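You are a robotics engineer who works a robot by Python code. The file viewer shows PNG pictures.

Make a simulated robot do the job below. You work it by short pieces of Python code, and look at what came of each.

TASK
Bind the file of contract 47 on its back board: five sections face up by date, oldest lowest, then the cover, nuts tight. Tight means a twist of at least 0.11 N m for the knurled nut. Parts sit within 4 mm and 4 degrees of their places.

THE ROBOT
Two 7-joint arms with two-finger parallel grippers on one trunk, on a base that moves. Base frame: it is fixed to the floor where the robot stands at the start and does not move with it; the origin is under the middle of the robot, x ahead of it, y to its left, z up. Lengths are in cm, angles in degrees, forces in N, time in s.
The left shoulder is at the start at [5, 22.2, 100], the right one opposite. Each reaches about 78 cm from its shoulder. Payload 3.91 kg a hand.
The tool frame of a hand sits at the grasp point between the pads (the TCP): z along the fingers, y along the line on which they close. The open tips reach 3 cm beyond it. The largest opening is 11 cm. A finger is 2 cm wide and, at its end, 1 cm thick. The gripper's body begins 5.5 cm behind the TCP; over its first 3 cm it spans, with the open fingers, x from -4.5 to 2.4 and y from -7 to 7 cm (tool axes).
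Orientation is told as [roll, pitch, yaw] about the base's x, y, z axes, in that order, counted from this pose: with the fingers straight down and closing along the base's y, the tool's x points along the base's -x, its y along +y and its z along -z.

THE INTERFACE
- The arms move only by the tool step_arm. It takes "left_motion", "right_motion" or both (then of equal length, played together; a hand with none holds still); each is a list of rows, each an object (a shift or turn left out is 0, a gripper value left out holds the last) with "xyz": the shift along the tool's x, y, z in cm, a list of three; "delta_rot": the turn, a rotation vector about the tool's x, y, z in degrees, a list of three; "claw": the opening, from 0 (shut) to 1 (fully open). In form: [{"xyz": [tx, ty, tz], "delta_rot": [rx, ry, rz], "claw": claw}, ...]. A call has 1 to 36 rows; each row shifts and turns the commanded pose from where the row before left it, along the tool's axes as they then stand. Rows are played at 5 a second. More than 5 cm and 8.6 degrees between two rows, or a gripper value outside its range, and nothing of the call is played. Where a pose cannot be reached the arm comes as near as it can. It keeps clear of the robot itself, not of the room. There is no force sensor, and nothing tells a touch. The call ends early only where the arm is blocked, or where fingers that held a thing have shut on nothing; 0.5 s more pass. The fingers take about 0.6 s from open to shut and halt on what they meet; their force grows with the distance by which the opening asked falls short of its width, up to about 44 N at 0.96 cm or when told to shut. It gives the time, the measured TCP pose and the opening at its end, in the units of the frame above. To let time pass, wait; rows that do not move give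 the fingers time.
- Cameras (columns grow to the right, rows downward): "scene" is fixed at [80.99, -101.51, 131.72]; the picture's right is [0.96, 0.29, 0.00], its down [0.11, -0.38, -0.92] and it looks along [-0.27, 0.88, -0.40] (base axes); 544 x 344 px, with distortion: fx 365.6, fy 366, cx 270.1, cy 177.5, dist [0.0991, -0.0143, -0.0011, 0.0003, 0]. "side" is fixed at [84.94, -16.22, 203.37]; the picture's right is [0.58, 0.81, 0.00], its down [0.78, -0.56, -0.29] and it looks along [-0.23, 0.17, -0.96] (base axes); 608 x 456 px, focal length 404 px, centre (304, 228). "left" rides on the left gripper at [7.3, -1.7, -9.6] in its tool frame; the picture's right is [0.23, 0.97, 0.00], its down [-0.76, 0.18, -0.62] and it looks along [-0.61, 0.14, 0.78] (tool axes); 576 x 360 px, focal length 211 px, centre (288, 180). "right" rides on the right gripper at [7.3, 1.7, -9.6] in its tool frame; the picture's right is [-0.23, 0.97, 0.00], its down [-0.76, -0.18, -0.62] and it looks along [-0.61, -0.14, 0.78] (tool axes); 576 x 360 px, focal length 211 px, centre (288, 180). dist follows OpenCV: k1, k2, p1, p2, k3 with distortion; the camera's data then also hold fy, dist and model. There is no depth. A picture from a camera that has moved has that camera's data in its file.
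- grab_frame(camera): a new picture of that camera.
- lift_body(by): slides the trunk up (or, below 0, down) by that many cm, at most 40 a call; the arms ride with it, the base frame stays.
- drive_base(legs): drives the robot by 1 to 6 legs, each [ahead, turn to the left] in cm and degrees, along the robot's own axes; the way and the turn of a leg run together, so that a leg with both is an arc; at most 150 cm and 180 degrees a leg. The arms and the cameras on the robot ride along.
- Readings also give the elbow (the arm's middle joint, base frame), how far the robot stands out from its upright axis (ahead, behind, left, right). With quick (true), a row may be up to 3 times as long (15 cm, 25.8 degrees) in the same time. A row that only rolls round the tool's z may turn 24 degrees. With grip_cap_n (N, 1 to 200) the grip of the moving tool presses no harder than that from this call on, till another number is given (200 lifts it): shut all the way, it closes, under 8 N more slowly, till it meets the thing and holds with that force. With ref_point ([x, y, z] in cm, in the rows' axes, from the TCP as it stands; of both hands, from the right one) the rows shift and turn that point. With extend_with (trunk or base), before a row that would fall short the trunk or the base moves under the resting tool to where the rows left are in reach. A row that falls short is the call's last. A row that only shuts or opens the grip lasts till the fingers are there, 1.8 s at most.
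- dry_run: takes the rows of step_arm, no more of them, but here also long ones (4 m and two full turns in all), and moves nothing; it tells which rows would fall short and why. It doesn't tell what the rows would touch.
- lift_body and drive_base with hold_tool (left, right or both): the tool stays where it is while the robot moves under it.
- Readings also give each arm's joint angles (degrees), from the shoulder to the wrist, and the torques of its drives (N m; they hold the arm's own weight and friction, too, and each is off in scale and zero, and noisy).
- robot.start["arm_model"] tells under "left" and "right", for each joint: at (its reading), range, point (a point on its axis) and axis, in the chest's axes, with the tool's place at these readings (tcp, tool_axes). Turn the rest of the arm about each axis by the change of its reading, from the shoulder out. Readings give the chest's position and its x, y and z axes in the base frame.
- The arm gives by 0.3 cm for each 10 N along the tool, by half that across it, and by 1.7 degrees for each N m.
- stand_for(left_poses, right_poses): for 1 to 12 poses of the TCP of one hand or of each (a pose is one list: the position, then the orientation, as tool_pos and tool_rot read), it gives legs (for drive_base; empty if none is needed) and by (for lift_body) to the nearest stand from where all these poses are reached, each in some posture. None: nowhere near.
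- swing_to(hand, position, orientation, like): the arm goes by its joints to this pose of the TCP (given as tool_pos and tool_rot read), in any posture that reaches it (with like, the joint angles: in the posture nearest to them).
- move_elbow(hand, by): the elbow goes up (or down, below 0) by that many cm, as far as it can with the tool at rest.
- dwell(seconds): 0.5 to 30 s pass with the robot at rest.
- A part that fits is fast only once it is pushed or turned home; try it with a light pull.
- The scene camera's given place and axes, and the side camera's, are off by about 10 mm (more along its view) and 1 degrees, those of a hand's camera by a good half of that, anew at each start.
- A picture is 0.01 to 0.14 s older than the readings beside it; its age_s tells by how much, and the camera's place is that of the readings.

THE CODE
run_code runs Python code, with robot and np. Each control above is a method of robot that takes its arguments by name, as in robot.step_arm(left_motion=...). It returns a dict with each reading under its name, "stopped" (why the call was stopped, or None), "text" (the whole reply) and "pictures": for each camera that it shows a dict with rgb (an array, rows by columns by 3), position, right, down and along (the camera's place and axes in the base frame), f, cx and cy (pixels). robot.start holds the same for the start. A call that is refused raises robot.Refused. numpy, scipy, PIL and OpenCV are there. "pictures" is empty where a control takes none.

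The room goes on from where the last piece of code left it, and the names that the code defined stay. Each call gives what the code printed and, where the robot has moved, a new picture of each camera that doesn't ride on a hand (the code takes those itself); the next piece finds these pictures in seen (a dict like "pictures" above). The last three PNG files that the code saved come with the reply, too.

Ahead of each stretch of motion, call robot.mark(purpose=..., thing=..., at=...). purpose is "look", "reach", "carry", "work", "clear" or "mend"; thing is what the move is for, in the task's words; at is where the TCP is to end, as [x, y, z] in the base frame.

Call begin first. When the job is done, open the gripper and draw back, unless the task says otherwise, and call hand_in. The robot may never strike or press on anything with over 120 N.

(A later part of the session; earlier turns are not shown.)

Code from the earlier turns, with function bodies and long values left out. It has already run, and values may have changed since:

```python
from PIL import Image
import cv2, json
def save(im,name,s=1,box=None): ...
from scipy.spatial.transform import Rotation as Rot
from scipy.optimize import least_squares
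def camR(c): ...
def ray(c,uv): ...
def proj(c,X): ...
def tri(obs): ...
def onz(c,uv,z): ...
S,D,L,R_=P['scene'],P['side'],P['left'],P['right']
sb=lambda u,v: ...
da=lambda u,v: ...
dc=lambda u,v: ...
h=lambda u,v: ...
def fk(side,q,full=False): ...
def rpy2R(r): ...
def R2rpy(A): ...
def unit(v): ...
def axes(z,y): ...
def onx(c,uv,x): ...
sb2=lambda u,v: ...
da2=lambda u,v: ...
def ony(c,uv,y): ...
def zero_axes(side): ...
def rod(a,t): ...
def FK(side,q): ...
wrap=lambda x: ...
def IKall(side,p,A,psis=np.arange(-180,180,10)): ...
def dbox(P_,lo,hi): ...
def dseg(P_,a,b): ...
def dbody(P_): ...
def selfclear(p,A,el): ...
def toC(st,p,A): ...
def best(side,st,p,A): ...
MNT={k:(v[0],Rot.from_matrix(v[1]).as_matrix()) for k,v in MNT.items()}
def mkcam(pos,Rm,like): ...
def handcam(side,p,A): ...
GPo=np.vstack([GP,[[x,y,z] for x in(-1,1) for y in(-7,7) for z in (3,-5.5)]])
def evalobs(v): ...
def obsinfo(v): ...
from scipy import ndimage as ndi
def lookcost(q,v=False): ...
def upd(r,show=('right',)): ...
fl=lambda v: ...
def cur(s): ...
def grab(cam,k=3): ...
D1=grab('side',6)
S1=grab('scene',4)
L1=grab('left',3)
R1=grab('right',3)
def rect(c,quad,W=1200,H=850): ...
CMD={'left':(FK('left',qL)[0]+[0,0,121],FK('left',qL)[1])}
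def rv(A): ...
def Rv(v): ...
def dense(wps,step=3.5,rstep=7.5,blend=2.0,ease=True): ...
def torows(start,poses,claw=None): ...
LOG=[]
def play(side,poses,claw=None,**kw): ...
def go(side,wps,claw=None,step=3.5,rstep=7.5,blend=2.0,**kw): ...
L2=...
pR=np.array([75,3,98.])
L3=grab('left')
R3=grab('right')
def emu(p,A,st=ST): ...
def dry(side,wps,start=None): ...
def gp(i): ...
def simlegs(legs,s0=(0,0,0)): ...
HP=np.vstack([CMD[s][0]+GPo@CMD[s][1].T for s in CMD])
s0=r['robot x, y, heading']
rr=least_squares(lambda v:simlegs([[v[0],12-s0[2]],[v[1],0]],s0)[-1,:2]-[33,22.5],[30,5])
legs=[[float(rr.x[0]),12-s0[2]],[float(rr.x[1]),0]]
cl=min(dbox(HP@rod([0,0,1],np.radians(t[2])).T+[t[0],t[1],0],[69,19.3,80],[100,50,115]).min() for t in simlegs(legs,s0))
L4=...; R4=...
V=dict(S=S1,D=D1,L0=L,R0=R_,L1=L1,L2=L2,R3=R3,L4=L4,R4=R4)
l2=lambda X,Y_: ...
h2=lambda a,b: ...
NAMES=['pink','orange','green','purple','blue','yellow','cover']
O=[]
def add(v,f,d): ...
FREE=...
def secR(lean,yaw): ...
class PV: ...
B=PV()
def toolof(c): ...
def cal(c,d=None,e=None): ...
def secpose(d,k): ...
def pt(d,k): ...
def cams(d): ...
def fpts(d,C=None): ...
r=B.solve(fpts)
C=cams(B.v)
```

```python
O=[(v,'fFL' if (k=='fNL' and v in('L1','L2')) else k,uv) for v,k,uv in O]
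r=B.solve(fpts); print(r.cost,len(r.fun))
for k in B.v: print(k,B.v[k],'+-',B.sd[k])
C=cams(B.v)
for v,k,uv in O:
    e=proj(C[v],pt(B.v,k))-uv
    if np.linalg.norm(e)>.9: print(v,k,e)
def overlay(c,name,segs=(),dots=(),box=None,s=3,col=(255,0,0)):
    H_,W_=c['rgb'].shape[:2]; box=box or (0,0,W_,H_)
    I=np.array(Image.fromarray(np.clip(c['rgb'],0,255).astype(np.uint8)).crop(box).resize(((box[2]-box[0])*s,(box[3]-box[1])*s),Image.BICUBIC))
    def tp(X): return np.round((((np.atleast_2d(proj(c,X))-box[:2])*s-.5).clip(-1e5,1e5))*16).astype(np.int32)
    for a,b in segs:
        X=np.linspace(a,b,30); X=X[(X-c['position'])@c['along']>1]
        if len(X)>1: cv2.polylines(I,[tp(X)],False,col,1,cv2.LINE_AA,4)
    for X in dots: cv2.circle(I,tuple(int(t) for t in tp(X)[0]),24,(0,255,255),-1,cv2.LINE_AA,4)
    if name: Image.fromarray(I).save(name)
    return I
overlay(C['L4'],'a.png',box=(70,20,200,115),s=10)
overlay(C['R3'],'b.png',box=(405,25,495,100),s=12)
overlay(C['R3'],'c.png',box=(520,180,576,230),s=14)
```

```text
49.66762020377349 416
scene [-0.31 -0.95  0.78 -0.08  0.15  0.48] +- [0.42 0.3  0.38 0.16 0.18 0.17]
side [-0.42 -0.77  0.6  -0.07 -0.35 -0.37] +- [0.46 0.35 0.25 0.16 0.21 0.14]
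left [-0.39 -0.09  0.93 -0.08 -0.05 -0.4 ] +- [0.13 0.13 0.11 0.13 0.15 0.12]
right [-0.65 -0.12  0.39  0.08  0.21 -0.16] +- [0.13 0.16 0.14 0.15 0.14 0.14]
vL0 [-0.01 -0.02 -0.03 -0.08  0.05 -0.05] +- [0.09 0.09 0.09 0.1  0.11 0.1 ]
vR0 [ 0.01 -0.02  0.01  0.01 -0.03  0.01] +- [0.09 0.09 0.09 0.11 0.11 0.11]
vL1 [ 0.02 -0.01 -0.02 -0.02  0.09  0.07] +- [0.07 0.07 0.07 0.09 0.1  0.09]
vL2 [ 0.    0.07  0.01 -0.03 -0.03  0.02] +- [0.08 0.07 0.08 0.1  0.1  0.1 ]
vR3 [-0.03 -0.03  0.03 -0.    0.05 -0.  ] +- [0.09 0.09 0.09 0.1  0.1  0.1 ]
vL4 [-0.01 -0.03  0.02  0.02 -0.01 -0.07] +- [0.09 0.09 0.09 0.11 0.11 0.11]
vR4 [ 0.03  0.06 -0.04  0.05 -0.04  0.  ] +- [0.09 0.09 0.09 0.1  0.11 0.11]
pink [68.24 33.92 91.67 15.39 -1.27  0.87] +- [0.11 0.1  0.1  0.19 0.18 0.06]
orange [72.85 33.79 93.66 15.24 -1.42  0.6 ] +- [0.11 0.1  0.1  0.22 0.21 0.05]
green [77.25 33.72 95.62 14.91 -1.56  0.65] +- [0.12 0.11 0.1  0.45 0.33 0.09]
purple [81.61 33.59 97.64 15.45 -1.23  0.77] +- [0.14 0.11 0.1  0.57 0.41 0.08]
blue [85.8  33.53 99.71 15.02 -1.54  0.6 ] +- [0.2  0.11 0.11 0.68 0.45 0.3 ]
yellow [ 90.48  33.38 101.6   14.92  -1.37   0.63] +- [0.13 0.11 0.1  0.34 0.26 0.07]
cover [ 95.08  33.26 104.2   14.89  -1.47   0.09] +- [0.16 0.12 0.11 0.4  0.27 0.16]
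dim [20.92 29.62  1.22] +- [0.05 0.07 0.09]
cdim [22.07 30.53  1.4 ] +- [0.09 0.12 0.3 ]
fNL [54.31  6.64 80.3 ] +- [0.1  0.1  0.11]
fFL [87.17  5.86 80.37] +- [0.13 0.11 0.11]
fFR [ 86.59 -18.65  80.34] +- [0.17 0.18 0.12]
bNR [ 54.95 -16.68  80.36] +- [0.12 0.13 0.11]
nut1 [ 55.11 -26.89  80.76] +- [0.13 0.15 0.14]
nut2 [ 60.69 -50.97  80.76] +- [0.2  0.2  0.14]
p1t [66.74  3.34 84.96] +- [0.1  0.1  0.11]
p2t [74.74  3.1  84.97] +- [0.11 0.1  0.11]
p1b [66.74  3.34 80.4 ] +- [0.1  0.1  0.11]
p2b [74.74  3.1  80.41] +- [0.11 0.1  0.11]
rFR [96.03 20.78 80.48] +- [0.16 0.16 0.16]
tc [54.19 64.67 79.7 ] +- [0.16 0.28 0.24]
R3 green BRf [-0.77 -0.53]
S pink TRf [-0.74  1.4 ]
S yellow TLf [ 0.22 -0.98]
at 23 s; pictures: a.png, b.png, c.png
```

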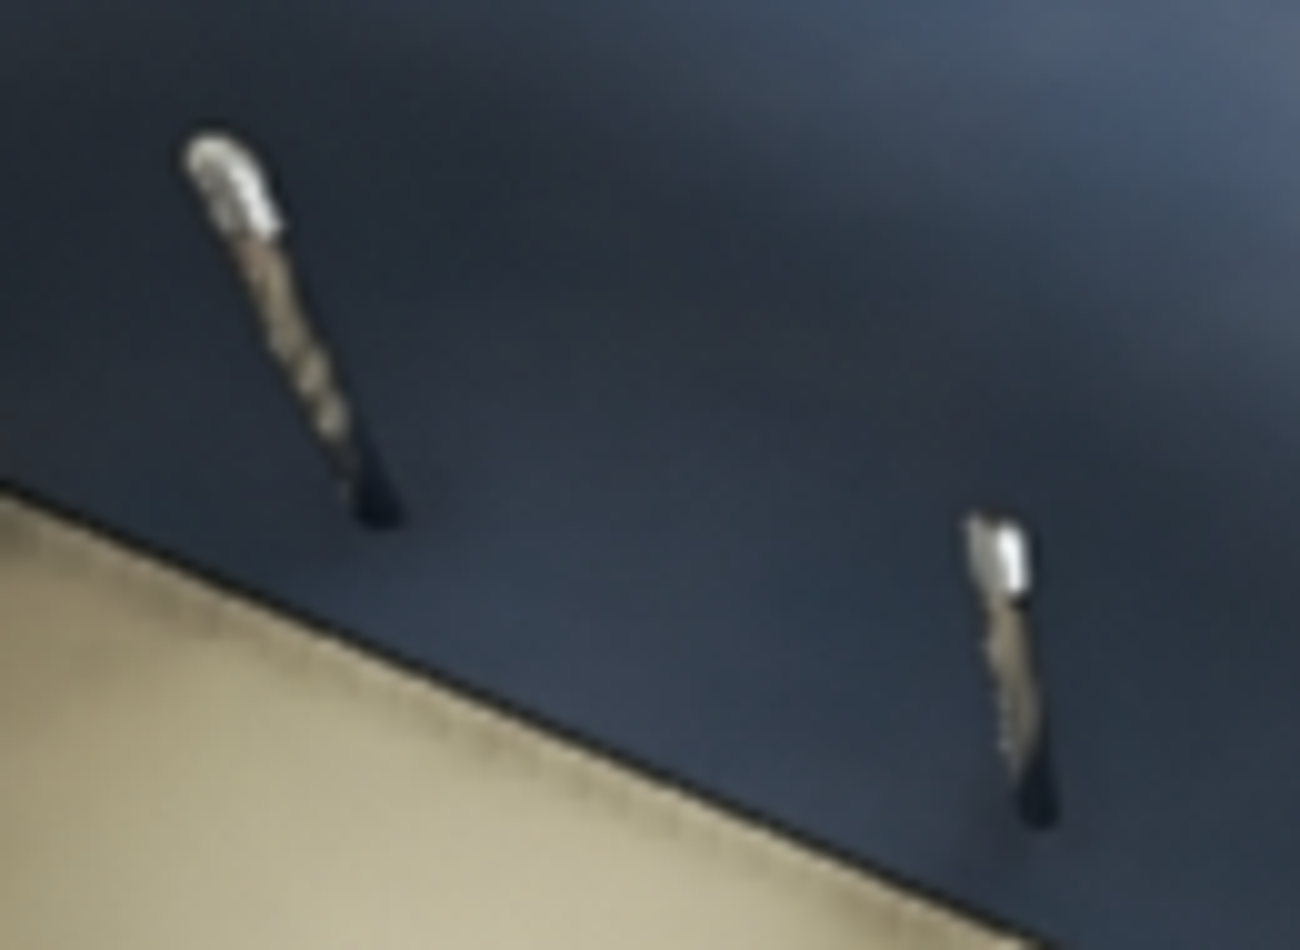

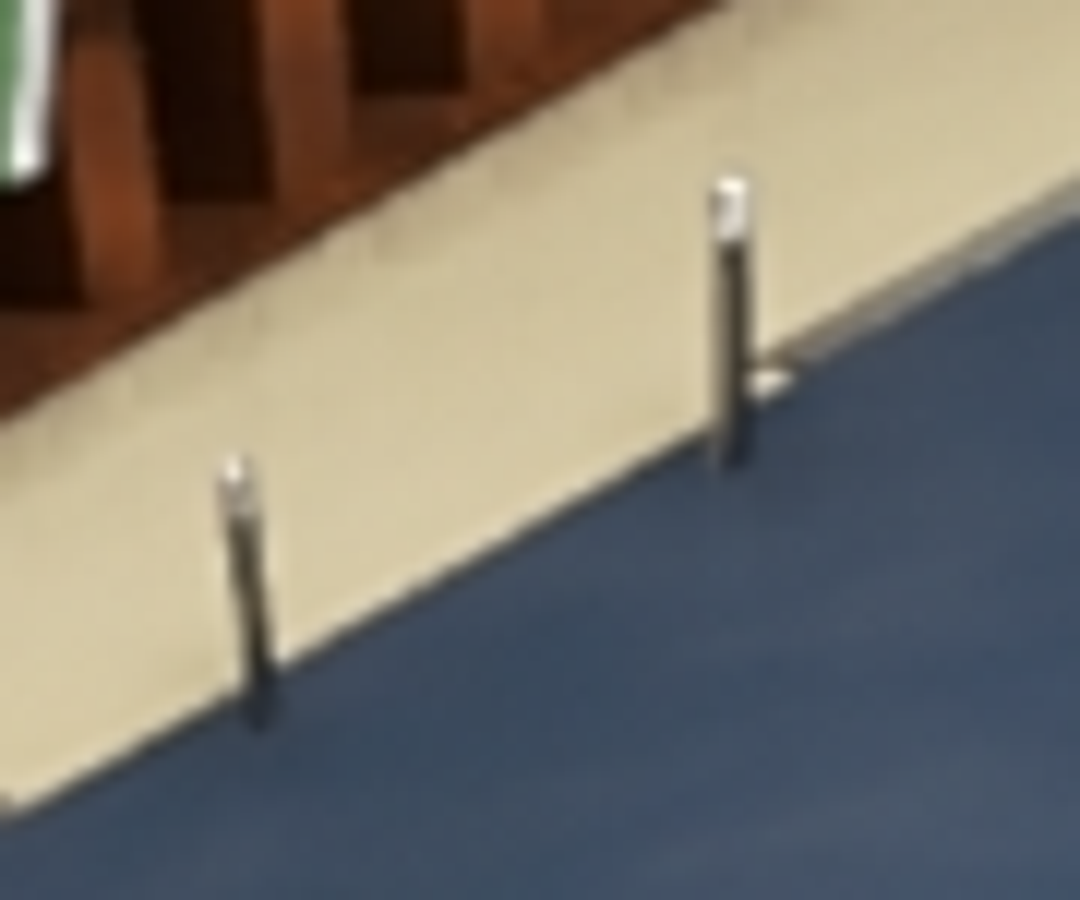

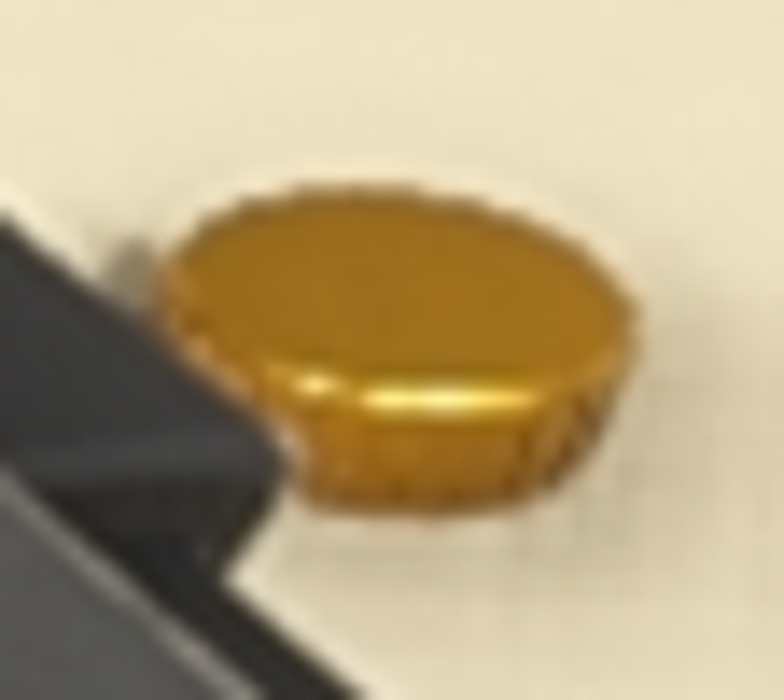

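```python
GO={'left':[('s2',-1,(217,667)),('s1',-1,(502,698)),('s1',1,(1052,757)),('s2',1,(1234,778)),('tt',1,(946,399)),('tb',1,(912,455)),('tt',-1,(497,299)),('tb',-1,(499,374))],
    'right':[('s2',-1,(218,698)),('s1',-1,(397,676)),('s1',1,(928,607)),('s2',1,(1200,572)),('tt',-1,(496,374)),('tb',-1,(529,430)),('tt',1,(938,278)),('tb',1,(937,352))]}
B.add('scr',[2.4,2.2,4.6,-7.4],[.1,1,1,.6]); B.add('tip',[.97,5.5,2.95],[.06,.04,.1])
def toolcam(s,d=None):
    m=(d or B.v)[s]; return mkcam(MNT[s][0]+m[:3],Rv(m[3:])@MNT[s][1],dict(f=211.3,cx=288,cy=180))
def fgrip(d):
    e=[]; a=d['scr']; t=d['tip']
    for s in GO:
        c=toolcam(s,d)
        for k,sg,uv in GO[s]:
            X={'s1':[a[0],sg*a[1],a[3]],'s2':[a[0],sg*a[2],a[3]],'tt':[t[0],sg*t[1],t[2]],'tb':[-t[0],sg*t[1],t[2]]}[k]
            e.append((proj(c,X)-h(*uv))/.8)
    return np.concatenate(e)
fix={('L4','p2t'):(70+21.3,20+15.3),('L4','p2b'):(70+37.9,20+51.5),('L4','p1t'):(70+99.3,20+51.9),('L4','p1b'):(70+103.9,20+81.3),('R3','p1t'):(405+235/12,25+460/12),('R3','p1b'):(405+259/12,25+722/12),('R3','p2t'):(405+731/12,25+180/12),('R3','p2b'):(405+733/12,25+465/12)}
O=[(v,k,np.array(fix.get((v,k),uv))) for v,k,uv in O if (v,k) not in[('S','pink TRf'),('S','yellow TLf')]]
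def fcommon(d): return np.array([[d[k][3]-d['green'][3],d[k][4]-d['green'][4]] for k in NAMES]).ravel()/.15
r=B.solve(lambda d:np.r_[fpts(d),fgrip(d),fcommon(d)]); print(r.cost,len(r.fun),fgrip(B.v).round(1))
for k in B.v: print(k,B.v[k],'+-',B.sd[k])
C=cams(B.v)
def onplane(c,uv,o,nn):
    a,d=ray(c,uv); return a+d*((o-a)@nn)/(d@nn)
def insec(c,uv,k,nz):
    o,Rs,t,_=secpose(B.v,k); return Rs.T@(onplane(c,uv,o+Rs[:,2]*nz*t/2,Rs[:,2])-o)
print('backrest',insec(C['R4'],h(664,310),'pink',-1),insec(C['R4'],h(686,228),'pink',-1))
for v,uv in [('L4',h(833,0)),('L4',h(742,243)),('L4',h(612,590)),('D',dc(372,277)),('D',dc(633,105))]: print('table edge',onz(C[v],uv,80.05))
overlay(C['R4'],'a.png',box=(260,0,500,220),s=5)
overlay(C['L1'],'b.png',box=(385,100,440,175),s=14)
```

```text
53.56723384192351 465 [-0.2 -0.3  0.3 -0.1  0.1  0.4  0.1 -0.1 -0.5 -0.6 -0.6 -0.1  0.   1.2 -0.1 -0.   0.   0.3 -0.1 -0.2  0.1  0.1 -0.3  0.1  0.5 -0.8  0.4  0.5  0.4
  0.2 -0.1  0. ]
scene [-0.07 -0.89  0.87 -0.17  0.3   0.5 ] +- [0.39 0.27 0.38 0.16 0.18 0.16]
side [-0.17 -0.8   0.45 -0.05 -0.25 -0.4 ] +- [0.41 0.34 0.24 0.15 0.19 0.13]
left [-0.47 -0.1   1.03 -0.07 -0.04 -0.38] +- [0.05 0.03 0.07 0.08 0.11 0.1 ]
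right [-0.89 -0.04  0.44  0.05  0.32 -0.19] +- [0.05 0.03 0.07 0.08 0.11 0.1 ]
vL0 [-0.01 -0.02 -0.03 -0.06  0.05 -0.04] +- [0.08 0.08 0.08 0.09 0.1  0.09]
vR0 [-0.   -0.05  0.   -0.02 -0.01 -0.03] +- [0.09 0.09 0.09 0.1  0.1  0.1 ]
vL1 [-0.01 -0.01 -0.07 -0.01  0.11  0.05] +- [0.07 0.07 0.06 0.09 0.09 0.09]
vL2 [-0.03  0.06 -0.05 -0.03 -0.    0.  ] +- [0.07 0.07 0.07 0.09 0.1  0.1 ]
vR3 [-0.02 -0.03  0.05 -0.01  0.02  0.01] +- [0.09 0.09 0.09 0.1  0.1  0.09]
vL4 [ 0.02  0.03  0.04  0.02 -0.04 -0.05] +- [0.07 0.08 0.08 0.11 0.11 0.1 ]
vR4 [ 0.05  0.03  0.05  0.03 -0.06  0.01] +- [0.07 0.08 0.06 0.1  0.1  0.1 ]
pink [68.34 33.94 91.55 15.3  -1.38  0.88] +- [0.08 0.07 0.07 0.15 0.14 0.06]
orange [72.93 33.81 93.55 15.22 -1.46  0.59] +- [0.08 0.08 0.07 0.17 0.15 0.05]
green [77.34 33.71 95.51 15.23 -1.43  0.66] +- [0.09 0.08 0.08 0.16 0.14 0.09]
purple [81.7  33.61 97.54 15.25 -1.42  0.75] +- [0.09 0.09 0.08 0.21 0.19 0.08]
blue [85.9  33.52 99.6  15.23 -1.45  0.6 ] +- [0.18 0.09 0.09 0.21 0.18 0.3 ]
yellow [ 90.58  33.37 101.49  15.18  -1.41   0.63] +- [0.1  0.1  0.08 0.19 0.17 0.07]
cover [ 95.16  33.25 104.09  15.2   -1.43   0.08] +- [0.12 0.1  0.09 0.2  0.17 0.15]
dim [20.91 29.63  1.19] +- [0.05 0.06 0.09]
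cdim [22.06 30.55  1.4 ] +- [0.08 0.11 0.3 ]
fNL [54.36  6.65 80.24] +- [0.07 0.08 0.09]
fFL [87.21  5.87 80.3 ] +- [0.11 0.09 0.09]
fFR [ 86.65 -18.64  80.28] +- [0.14 0.16 0.1 ]
bNR [ 55.   -16.64  80.3 ] +- [0.09 0.11 0.09]
nut1 [ 55.16 -26.82  80.72] +- [0.11 0.13 0.12]
nut2 [ 60.73 -50.91  80.72] +- [0.17 0.18 0.12]
p1t [66.78  3.32 84.82] +- [0.07 0.08 0.08]
p2t [74.78  3.11 84.82] +- [0.08 0.08 0.08]
p1b [66.78  3.32 80.35] +- [0.08 0.08 0.09]
p2b [74.78  3.11 80.34] +- [0.08 0.08 0.09]
rFR [96.08 20.77 80.41] +- [0.13 0.14 0.14]
tc [54.27 64.69 79.62] +- [0.15 0.26 0.23]
scr [ 2.32  2.52  4.59 -6.49] +- [0.05 0.03 0.06 0.07]
tip [0.97 5.56 2.86] +- [0.02 0.03 0.07]
backrest [  2.69 -10.94  -0.44] [ 2.6   4.92 -0.44]
table edge [ 51.05 -49.61  80.05]
table edge [52.03 -8.07 80.05]
table edge [52.6  16.33 80.05]
table edge [ 51.43 -23.6   80.05]
table edge [51.95  0.83 80.05]
at 23 s; pictures: a.png, b.png
```

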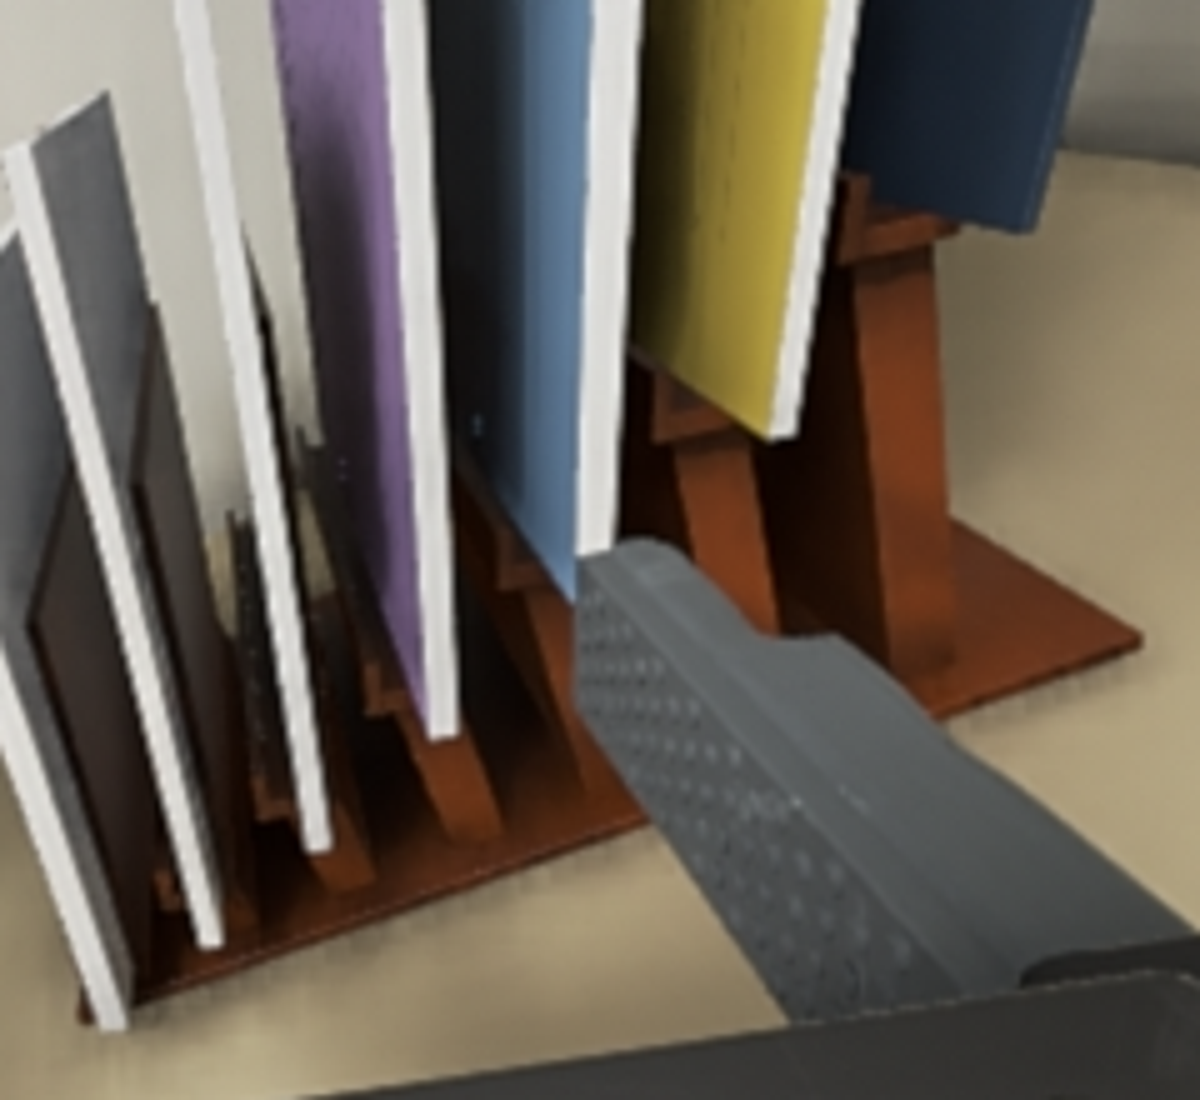

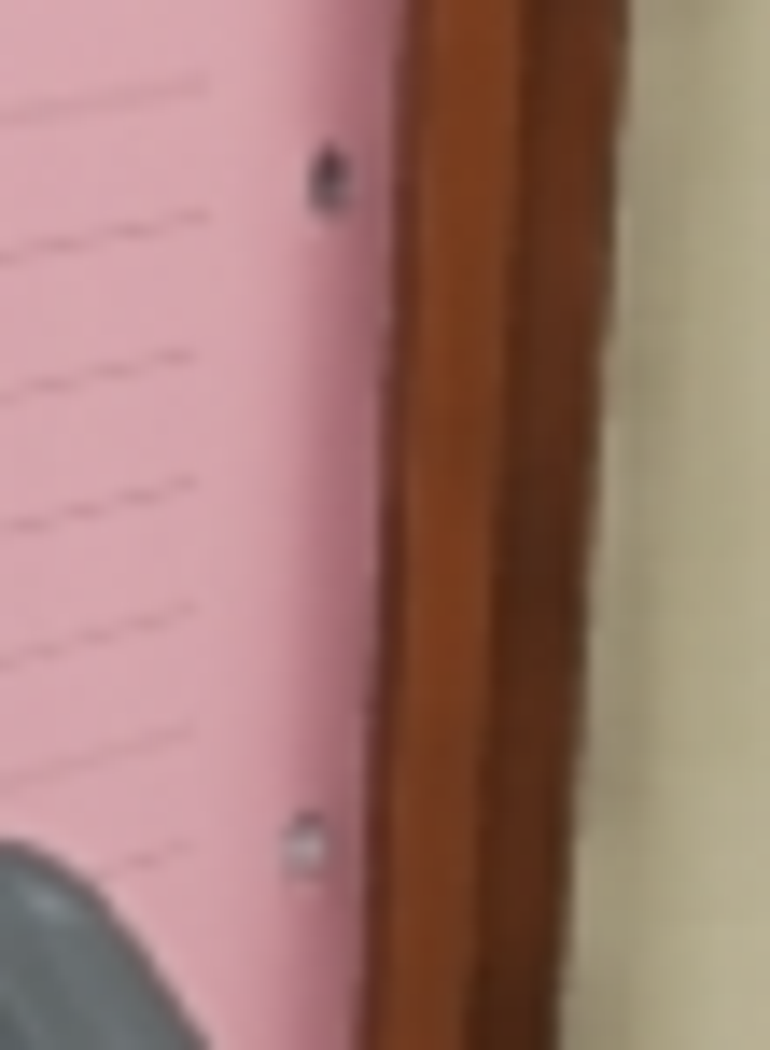

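```python
ST=(32.77,22.4,12.25,121.05)
p,A=toolof(R4); e=B.v['vR4']; CMD['right']=(p+e[:3],Rv(e[3:])@A)
p,A=toolof(L4); e=B.v['vL4']; CMD['left']=(p+e[:3],Rv(e[3:])@A)
LOG.clear()
G=np.array([[1,0,0],[0,0,-1],[0,1,0]],float).T   # tool axes in section frame
def grasp(k,depth=0.3,dn=0.08):
    o,Rs,t,(H,W,e)=secpose(B.v,k); return o+Rs@[0,-W/2+depth,dn],Rs@G
pg,Ag=grasp('green'); print(pg,R2rpy(Ag))
robot.mark(purpose='reach',thing='oldest section (green, 2026-01-19)',at=fl(pg))
r=go('right',[(pg-5.5*Ag[:,2],Ag)],claw=0.2)
R5=grab('right')
def boxsegs(o,Rs,t,dim):
    H,W=dim[:2]; c=lambda a,b,n_:o+Rs@[a*H/2,b*W/2,n_*t/2]; s=[]
    for n_ in(1,-1):
        for a in(1,-1): s+=[(c(a,-1,n_),c(a,1,n_)),(c(-1,a,n_),c(1,a,n_))]
    return s
overlay(cal(R5),'a.png',sum([boxsegs(*secpose(B.v,k)) for k in('green','blue')],[]),box=(100,0,576,300),s=3);
```

```text
[76.9  19.2  95.53] [-90.    74.77 178.57]
t 25.3 right [76.8, 13.69, 95.49] [-90.0, 74.8, 178.9] open 2.2 q [24.2, 60.7, -53.3, 93.2, -12.1, 51.8, -102.8] el [54.9, -21.28, 107.02]
  read-cmd [ 0.04 -0.01 -0.04] [-0.   -0.03  0.33] chest [32.78, 22.43, 121.11] tq [7.54, 6.47, 5.67, 2.81, 0.78, 0.43, -0.05]
at 25 s; pictures: scene, side, a.png
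```

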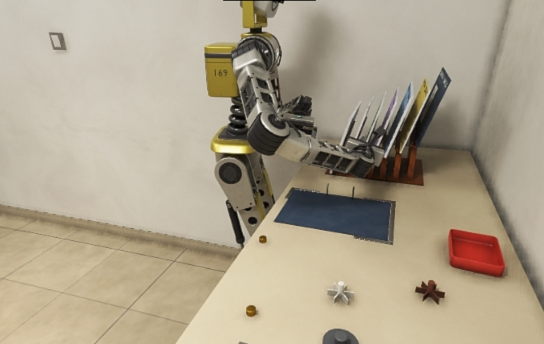

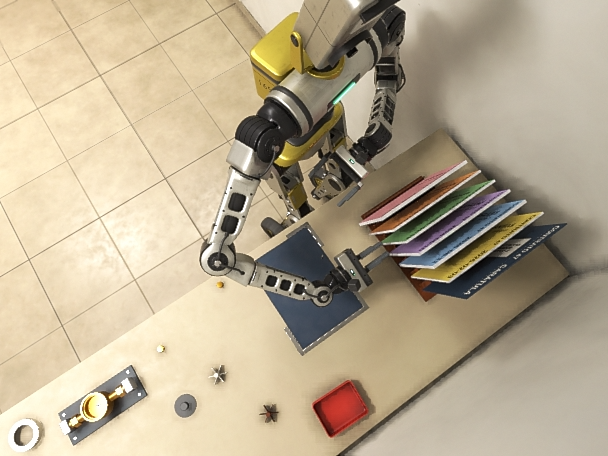

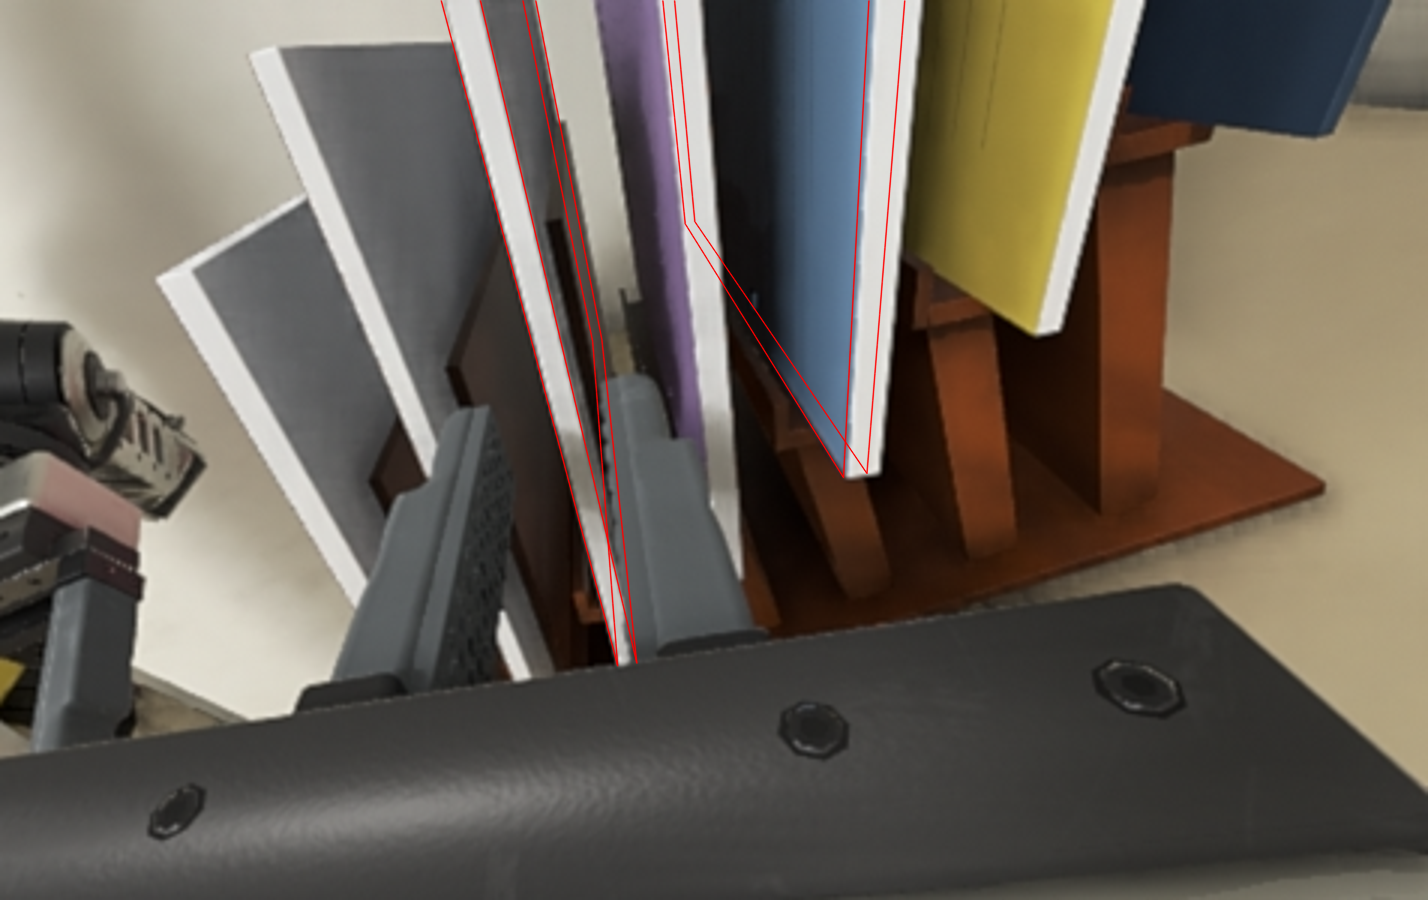

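```python
V['R5']=R5; B.add('vR5',[0]*6,[.1]*3+[.12]*3)
r5=lambda a,b:(100+a/3,b/3)
add('R5',r5,{'pink TRf':(156,280),'pink TRb':(191,270),'orange TRf':(247,54),'orange TRb':(276,46),'blue BRf':(845,478),'blue BRb':(881,473),'yellow BRf':(1035,336),'yellow BRb':(1060,331),'cover BRf':(1316,137),'cover BRb':(1333,132),'rFR':(1324,485)})
def edges(c,a,b,N=20,w=2.5,thr=5,mode='rgb',tw=1.5):
    """sub-pixel edge points near the projected segment a-b: list of (t, uv)"""
    im=c['rgb'].astype(np.float32); H_,W_=im.shape[:2]; out=[]; s=np.arange(-w-1.5,w+1.51,.1)
    for t in (np.arange(N)+.5)/N:
        X=a+t*(b-a)
        if (X-c['position'])@c['along']<1: continue
        p0=proj(c,X); tg=unit(proj(c,X+.01*unit(b-a))-p0); nn=np.array([-tg[1],tg[0]])
        if not(3<p0[0]<W_-3 and 3<p0[1]<H_-3): continue
        g=p0+s[:,None,None]*nn+np.linspace(-tw,tw,7)[None,:,None]*tg-.5
        pr=np.stack([ndi.map_coordinates(im[...,k],[g[...,1],g[...,0]],order=1,mode='nearest').mean(1) for k in range(3)],1)
        gr=ndi.gaussian_filter1d(pr,3,axis=0,order=1,mode='nearest')*10; m=np.linalg.norm(gr,axis=1)/1.73
        i=np.argmax(m*(np.abs(s)<=w)*np.exp(-.5*(s/(1.2*w))**2))
        if m[i]<thr or abs(s[i])>w-.1: continue
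        q=gr@unit(gr[i]); q=np.maximum(q-.3*q[i],0)*(np.abs(s-s[i])<1.6)
        out.append((t,p0+nn*(q@s)/q.sum()))
    return out
def eres(c,a,b,E):
    t=np.array([e[0] for e in E]); uv=np.array([e[1] for e in E]); X=a+t[:,None]*(b-a)
    p0=np.atleast_2d(proj(c,X)); tg=np.atleast_2d(proj(c,X+.01*unit(b-a)))-p0; tg/=np.linalg.norm(tg,axis=1)[:,None]
    return (uv-p0)[:,1]*tg[:,0]-(uv-p0)[:,0]*tg[:,1]
fall=lambda d:np.r_[fpts(d),fgrip(d),fcommon(d)]
r=B.solve(fall)
ED=[]
def addedge(v,k1,k2,t0=0.03,t1=0.97,**kw):
    c=cams(B.v)[v]; E=[e for e in edges(c,pt(B.v,k1),pt(B.v,k2),N=30,w=1.5,**kw) if t0<e[0]<t1]
    if len(E)>2: ED.append((v,k1,k2,E))
for k,lo in dict(pink=.45,orange=.52,green=.3,purple=.55,blue=.03,yellow=.03).items():
    for s_ in 'fb': addedge('R5',k+' BR'+s_,k+' TR'+s_,lo); addedge('R4',k+' BR'+s_,k+' TR'+s_,.2 if k=='blue' else .03)
addedge('R5','cover BRb','cover TRb'); addedge('R4','cover BRb','cover TRb'); addedge('R5','green BLb','green TLb',.7)
addedge('R5','orange TRb','orange TLb',.03,.55); addedge('R5','pink TRb','pink TLb',.03,.28); addedge('R4','orange BLb','orange TLb',.7)
for k in NAMES[2:]: addedge('L2',k+' TRf',k+' TLf',.3 if k=='cover' else .03,.9)
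addedge('L1','pink TRf','pink TLf'); addedge('L1','pink TRf','pink BRf'); addedge('L1','pink TLf','pink BLf',.03,.5); addedge('L2','pink TRf','pink BRf')
addedge('D','cover TRb','cover TLb'); addedge('D','cover TRb','cover BRb',.03,.6); addedge('S','cover TRb','cover BRb'); addedge('D','cover TLf','cover BLf',.03,.45)
def fedge(d):
    C=cams(d); return np.concatenate([eres(C[v],pt(d,a),pt(d,b),E)/(.2*np.sqrt(len(E)/2)) for v,a,b,E in ED])
fall2=lambda d:np.r_[fall(d),fedge(d)]
B.pr['dim']=(np.array([21,29.7,1.2]),np.array([.02,.02,.05]))
r=B.solve(fall2); print(r.cost,len(r.fun))
for k in B.v: print(k,B.v[k],'+-',B.sd[k])
C=cams(B.v)
print([(v,a,round(eres(C[v],pt(B.v,a),pt(B.v,b),E).mean(),2)) for v,a,b,E in ED if abs(eres(C[v],pt(B.v,a),pt(B.v,b),E).mean())>.2])
print('lip',[secpose(B.v,'yellow')[1].T@(onplane(C['R5'],r5(*uv),pt(B.v,'yellow BRf')+3.85*secpose(B.v,'yellow')[1][:,1],secpose(B.v,'yellow')[1][:,1])-B.v['yellow'][:3]) for uv in [(931,268),(917,268),(914,330)]])
print(toolof(R5)[0]+B.v['vR5'][:3]-CMD['right'][0],rv(Rv(B.v['vR5'][3:])@toolof(R5)[1]@CMD['right'][1].T))
```

```text
120.82799939614267 1195
scene [ 0.19 -1.12  0.96 -0.19  0.39  0.55] +- [0.35 0.22 0.38 0.16 0.14 0.15]
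side [-0.06 -0.79  0.65 -0.07 -0.24 -0.36] +- [0.36 0.27 0.18 0.13 0.17 0.11]
left [-0.46 -0.1   1.02 -0.06 -0.09 -0.4 ] +- [0.05 0.03 0.06 0.08 0.1  0.09]
right [-0.88 -0.04  0.43  0.02  0.31 -0.2 ] +- [0.04 0.03 0.06 0.08 0.08 0.09]
vL0 [-0.03 -0.01 -0.04 -0.05  0.07 -0.04] +- [0.08 0.08 0.08 0.09 0.1  0.09]
vR0 [-0.01 -0.06  0.01 -0.04 -0.   -0.02] +- [0.09 0.09 0.09 0.09 0.1  0.1 ]
vL1 [ 0.    0.   -0.06 -0.01  0.08  0.06] +- [0.06 0.06 0.06 0.08 0.09 0.09]
vL2 [-0.01  0.07 -0.08 -0.03  0.    0.03] +- [0.07 0.06 0.06 0.08 0.09 0.09]
vR3 [-0.02 -0.03  0.04 -0.02  0.03  0.04] +- [0.08 0.09 0.08 0.1  0.1  0.09]
vL4 [ 0.04  0.04  0.04  0.02 -0.04 -0.04] +- [0.07 0.08 0.08 0.11 0.11 0.1 ]
vR4 [0.06 0.   0.07 0.03 0.03 0.01] +- [0.06 0.06 0.06 0.09 0.08 0.09]
pink [68.36 33.99 91.56 15.12 -1.29  0.89] +- [0.06 0.06 0.06 0.11 0.11 0.01]
orange [72.92 33.88 93.54 15.14 -1.39  0.61] +- [0.06 0.06 0.06 0.12 0.11 0.01]
green [77.34 33.76 95.57 15.07 -1.42  0.62] +- [0.06 0.07 0.06 0.11 0.1  0.01]
purple [81.71 33.7  97.51 15.12 -1.42  0.75] +- [0.07 0.07 0.06 0.13 0.16 0.02]
blue [86.07 33.58 99.54 15.04 -1.45  0.83] +- [0.06 0.07 0.07 0.13 0.15 0.01]
yellow [ 90.6   33.44 101.51  15.05  -1.4    0.53] +- [0.07 0.08 0.07 0.14 0.15 0.01]
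cover [ 95.25  33.32 104.07  15.01  -1.44   0.25] +- [0.07 0.09 0.07 0.15 0.13 0.02]
dim [21.   29.69  1.2 ] +- [0.02 0.02 0.04]
cdim [22.08 30.59  1.4 ] +- [0.05 0.09 0.3 ]
fNL [54.38  6.66 80.19] +- [0.07 0.08 0.08]
fFL [87.3   5.9  80.24] +- [0.09 0.09 0.08]
fFR [ 86.75 -18.68  80.23] +- [0.13 0.16 0.1 ]
bNR [ 55.03 -16.65  80.25] +- [0.09 0.1  0.08]
nut1 [ 55.19 -26.86  80.67] +- [0.1  0.12 0.12]
nut2 [ 60.8  -51.02  80.67] +- [0.16 0.16 0.12]
p1t [66.82  3.33 84.79] +- [0.07 0.07 0.07]
p2t [74.82  3.13 84.78] +- [0.07 0.07 0.07]
p1b [66.82  3.33 80.31] +- [0.07 0.07 0.08]
p2b [74.83  3.13 80.29] +- [0.07 0.07 0.08]
rFR [96.17 20.84 80.33] +- [0.11 0.12 0.13]
tc [54.26 64.77 79.58] +- [0.14 0.24 0.22]
scr [ 2.33  2.51  4.59 -6.5 ] +- [0.05 0.03 0.06 0.06]
tip [0.97 5.56 2.85] +- [0.02 0.03 0.07]
vR5 [-0.03  0.01  0.    0.   -0.09 -0.08] +- [0.05 0.06 0.05 0.09 0.08 0.08]
[('R4', 'orange BRf', np.float64(-0.27)), ('R4', 'orange BRb', np.float64(0.26)), ('R4', 'green BRb', np.float64(0.2))]
lip [array([ -9.88, -11.  ,   0.97]), array([ -9.79, -11.  ,   1.34]), array([-11.58, -11.  ,   1.24])]
[ 0.06 -0.03 -0.06] [ 0.05 -0.16  0.18]
at 25 s; pictures: none, as the robot has not moved
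```

```python
pg,Ag=grasp('green',dn=0.1)
r=go('right',[(pg,Ag)],step=2.0)
r=play('right',[(pg,Ag)]*2,claw=0)
Rg0=grab('right')
robot.mark(purpose='carry',thing='oldest section (green, 2026-01-19)',at=[56.0,-5.7,82.5])
r=go('right',[(pg+2.0*Ag[:,0]-0.3*Ag[:,1],Ag)],step=1.0)
Rg1=grab('right'); Sg1=grab('scene'); Dg1=grab('side')
def held(k,tool,inh=None):
    """section pose from the tool pose; inh = in-hand offset (shift, rotvec about the TCP)"""
    p,A=tool; _,_,t,dim=secpose(B.v,k); inh=np.zeros(6) if inh is None else inh
    Rs=A@Rv(inh[3:])@G.T; return p+A@inh[:3]+Rs@[0,dim[1]/2-.3,0],Rs,t,dim
overlay(cal(Rg0),'a.png',boxsegs(*held('green',toolof(Rg0))),box=(100,0,576,300),s=3);
overlay(cal(Rg1),'b.png',boxsegs(*held('green',toolof(Rg1))),box=(100,0,576,300),s=3);
a=overlay(cal(Sg1),None,boxsegs(*held('green',toolof(Rg1)))[:4],box=(340,60,440,180),s=7);b=overlay(cal(Dg1),None,boxsegs(*held('green',toolof(Rg1)))[:4],box=(370,150,510,270),s=7); save(np.hstack([a,b]),'c.png')
```

```text
t 26.7 right [76.81, 19.17, 95.71] [-90.1, 75.0, 178.7] open 2.2 q [27.8, 54.1, -55.8, 94.7, -16.7, 44.2, -99.3] el [56.85, -18.82, 105.14]
  read-cmd [-0.08 -0.05  0.11] [ 0.02 -0.07  0.22] chest [32.79, 22.43, 121.11] tq [8.88, 4.46, 5.45, 3.2, 0.69, 0.36, 0.04]
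t 32.1 right [77.24, 19.09, 95.58] [-89.1, 75.0, 178.7] open 1.04 q [27.5, 54.2, -55.6, 95.1, -16.5, 43.0, -99.5] el [56.84, -18.85, 105.03]
  read-cmd [ 0.35 -0.13 -0.02] [-0.23 -0.06 -0.75] chest [32.9, 22.42, 121.05] tq [7.69, 4.41, 4.46, 5.0, 0.52, 1.76, 0.02]
t 34.2 right [77.06, 19.12, 95.72] [-80.1, 74.7, -172.4] open 1.03 q [30.4, 56.2, -58.8, 97.1, -16.6, 40.7, -98.1] el [57.17, -19.42, 105.91]
  read-cmd [-0.06 -0.1  -1.89] [-2.6   0.09 -0.54] chest [33.06, 22.49, 121.11] tq [21.8, 3.88, 19.19, 13.25, 5.68, 4.67, 0.42]
at 36 s; pictures: scene, side, a.png, b.png, c.png
```

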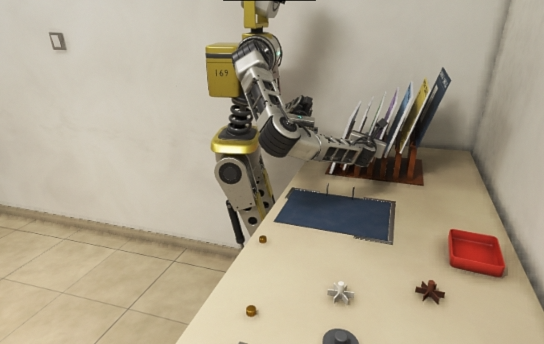

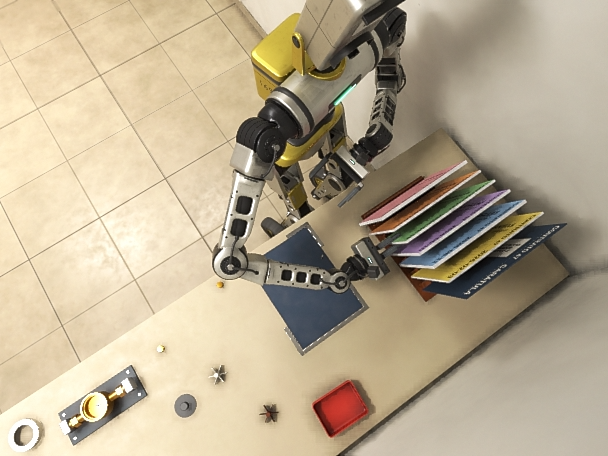

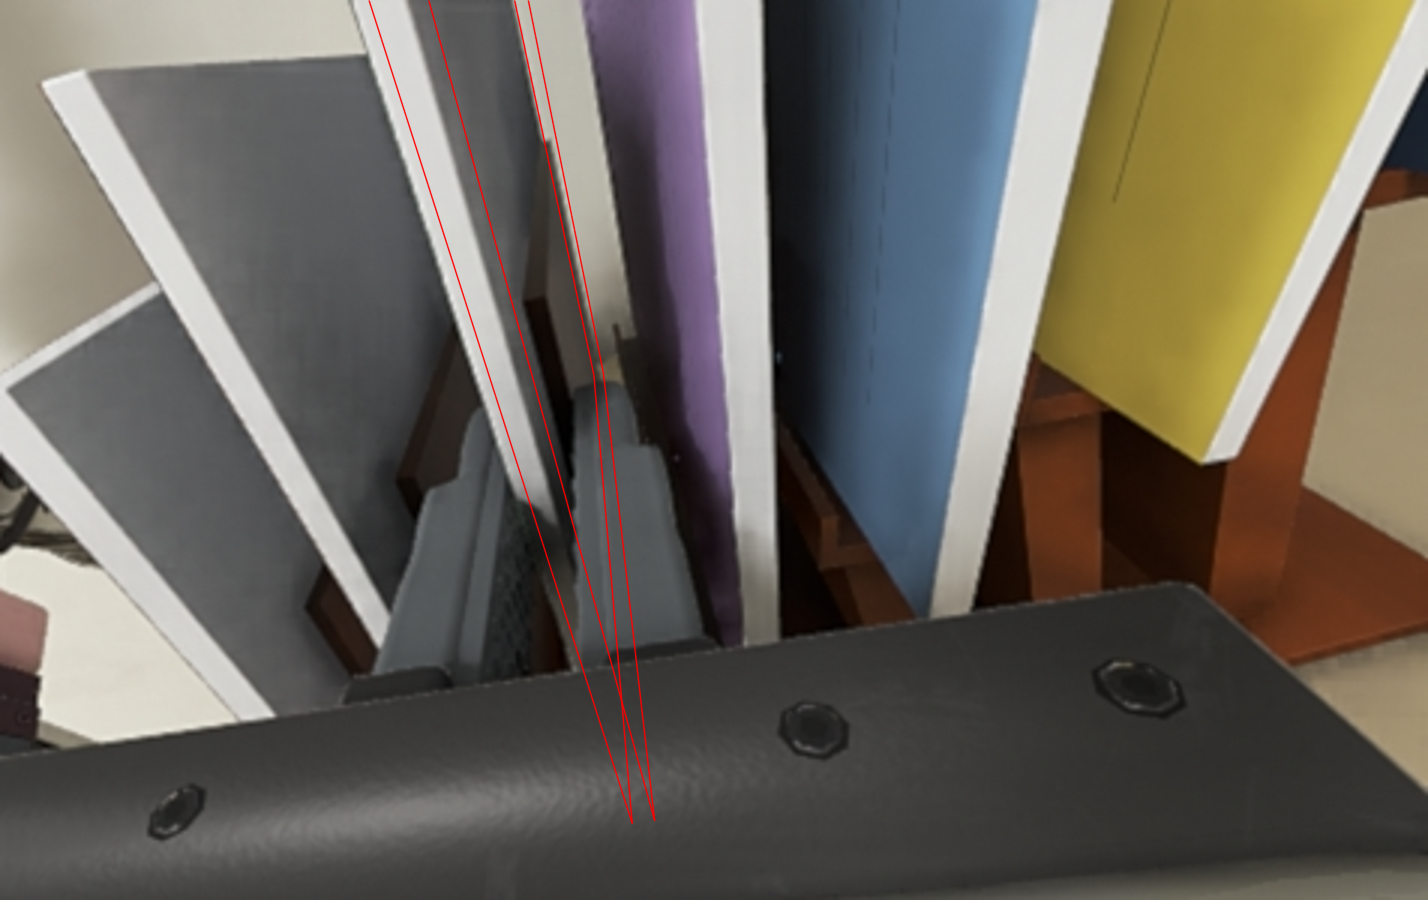

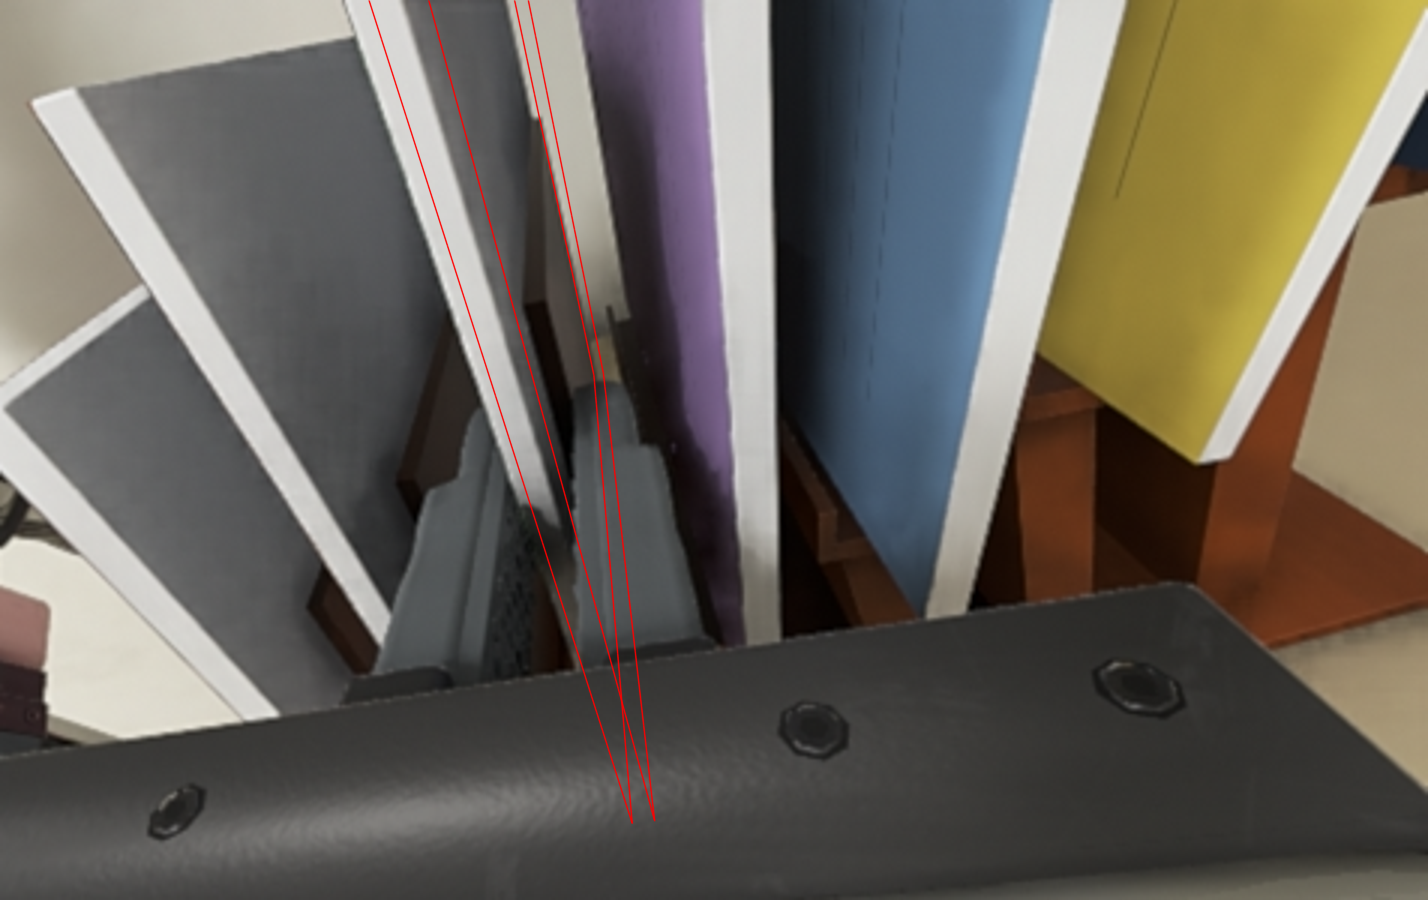

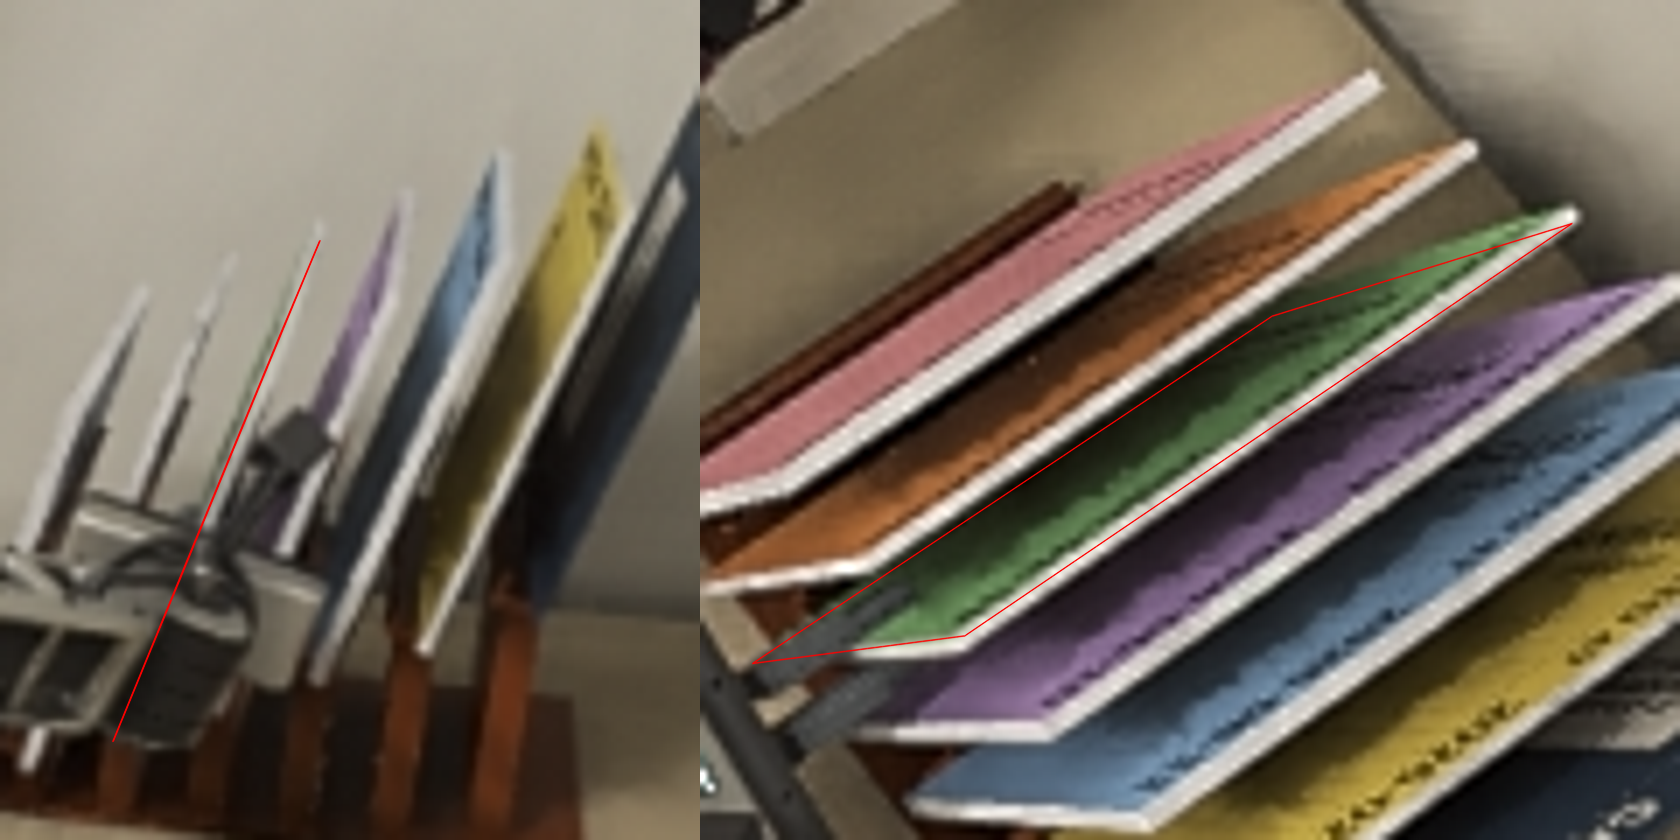

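```python
for k,a,b in [('orange',(447,368),(397,478)),('orange',(461,372),(418,486)),('pink',(370,480),(306,606)),('green',(549,219),(526,297)),('green',(564,221),(546,299))]:
    X,e=tri([(cams(B.v)['R5'],r5(*a)),(cal(Rg0),r5(*b))]); o,Rs,t,_=secpose(B.v,k); print(k,Rs.T@(X-o),e)
print(insec(cams(B.v)['R5'],r5(370,480),'pink',-1),insec(cams(B.v)['R5'],r5(447,368),'orange',-1))
robot.mark(purpose='mend',thing='oldest section (green, 2026-01-19)',at=fl(pg))
r=go('right',[(pg+0.8*Ag[:,0]+0.1*Ag[:,1],Ag)],step=1.0)
```

```text
orange [  3.03 -12.08  -0.45] [array([0., 0.]), array([-0., -0.])]
orange [  2.92 -12.38  -0.91] [array([0.4, 0.1]), array([-0.5, -0.2])]
pink [  3.1  -12.15  -0.67] [array([0., 0.]), array([-0.1, -0. ])]
green [  3.08 -12.37  -0.48] [array([-0.1, -0. ]), array([0.1, 0. ])]
green [  2.94 -12.29  -0.82] [array([-0.2, -0. ]), array([0.3, 0. ])]
[  2.86 -11.7   -0.44] [  2.83 -11.56  -0.3 ]
t 37.6 right [77.08, 19.11, 95.7] [-81.6, 74.8, -173.8] open 1.04 q [30.3, 55.6, -58.5, 96.0, -16.6, 41.8, -98.4] el [57.31, -19.31, 106.06]
  read-cmd [-0.11 -0.11 -0.64] [-2.19  0.04 -0.49] chest [32.92, 22.53, 121.07] tq [12.54, 4.32, 10.34, 5.95, 2.79, 2.25, 0.07]
at 38 s; pictures: scene, side
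```

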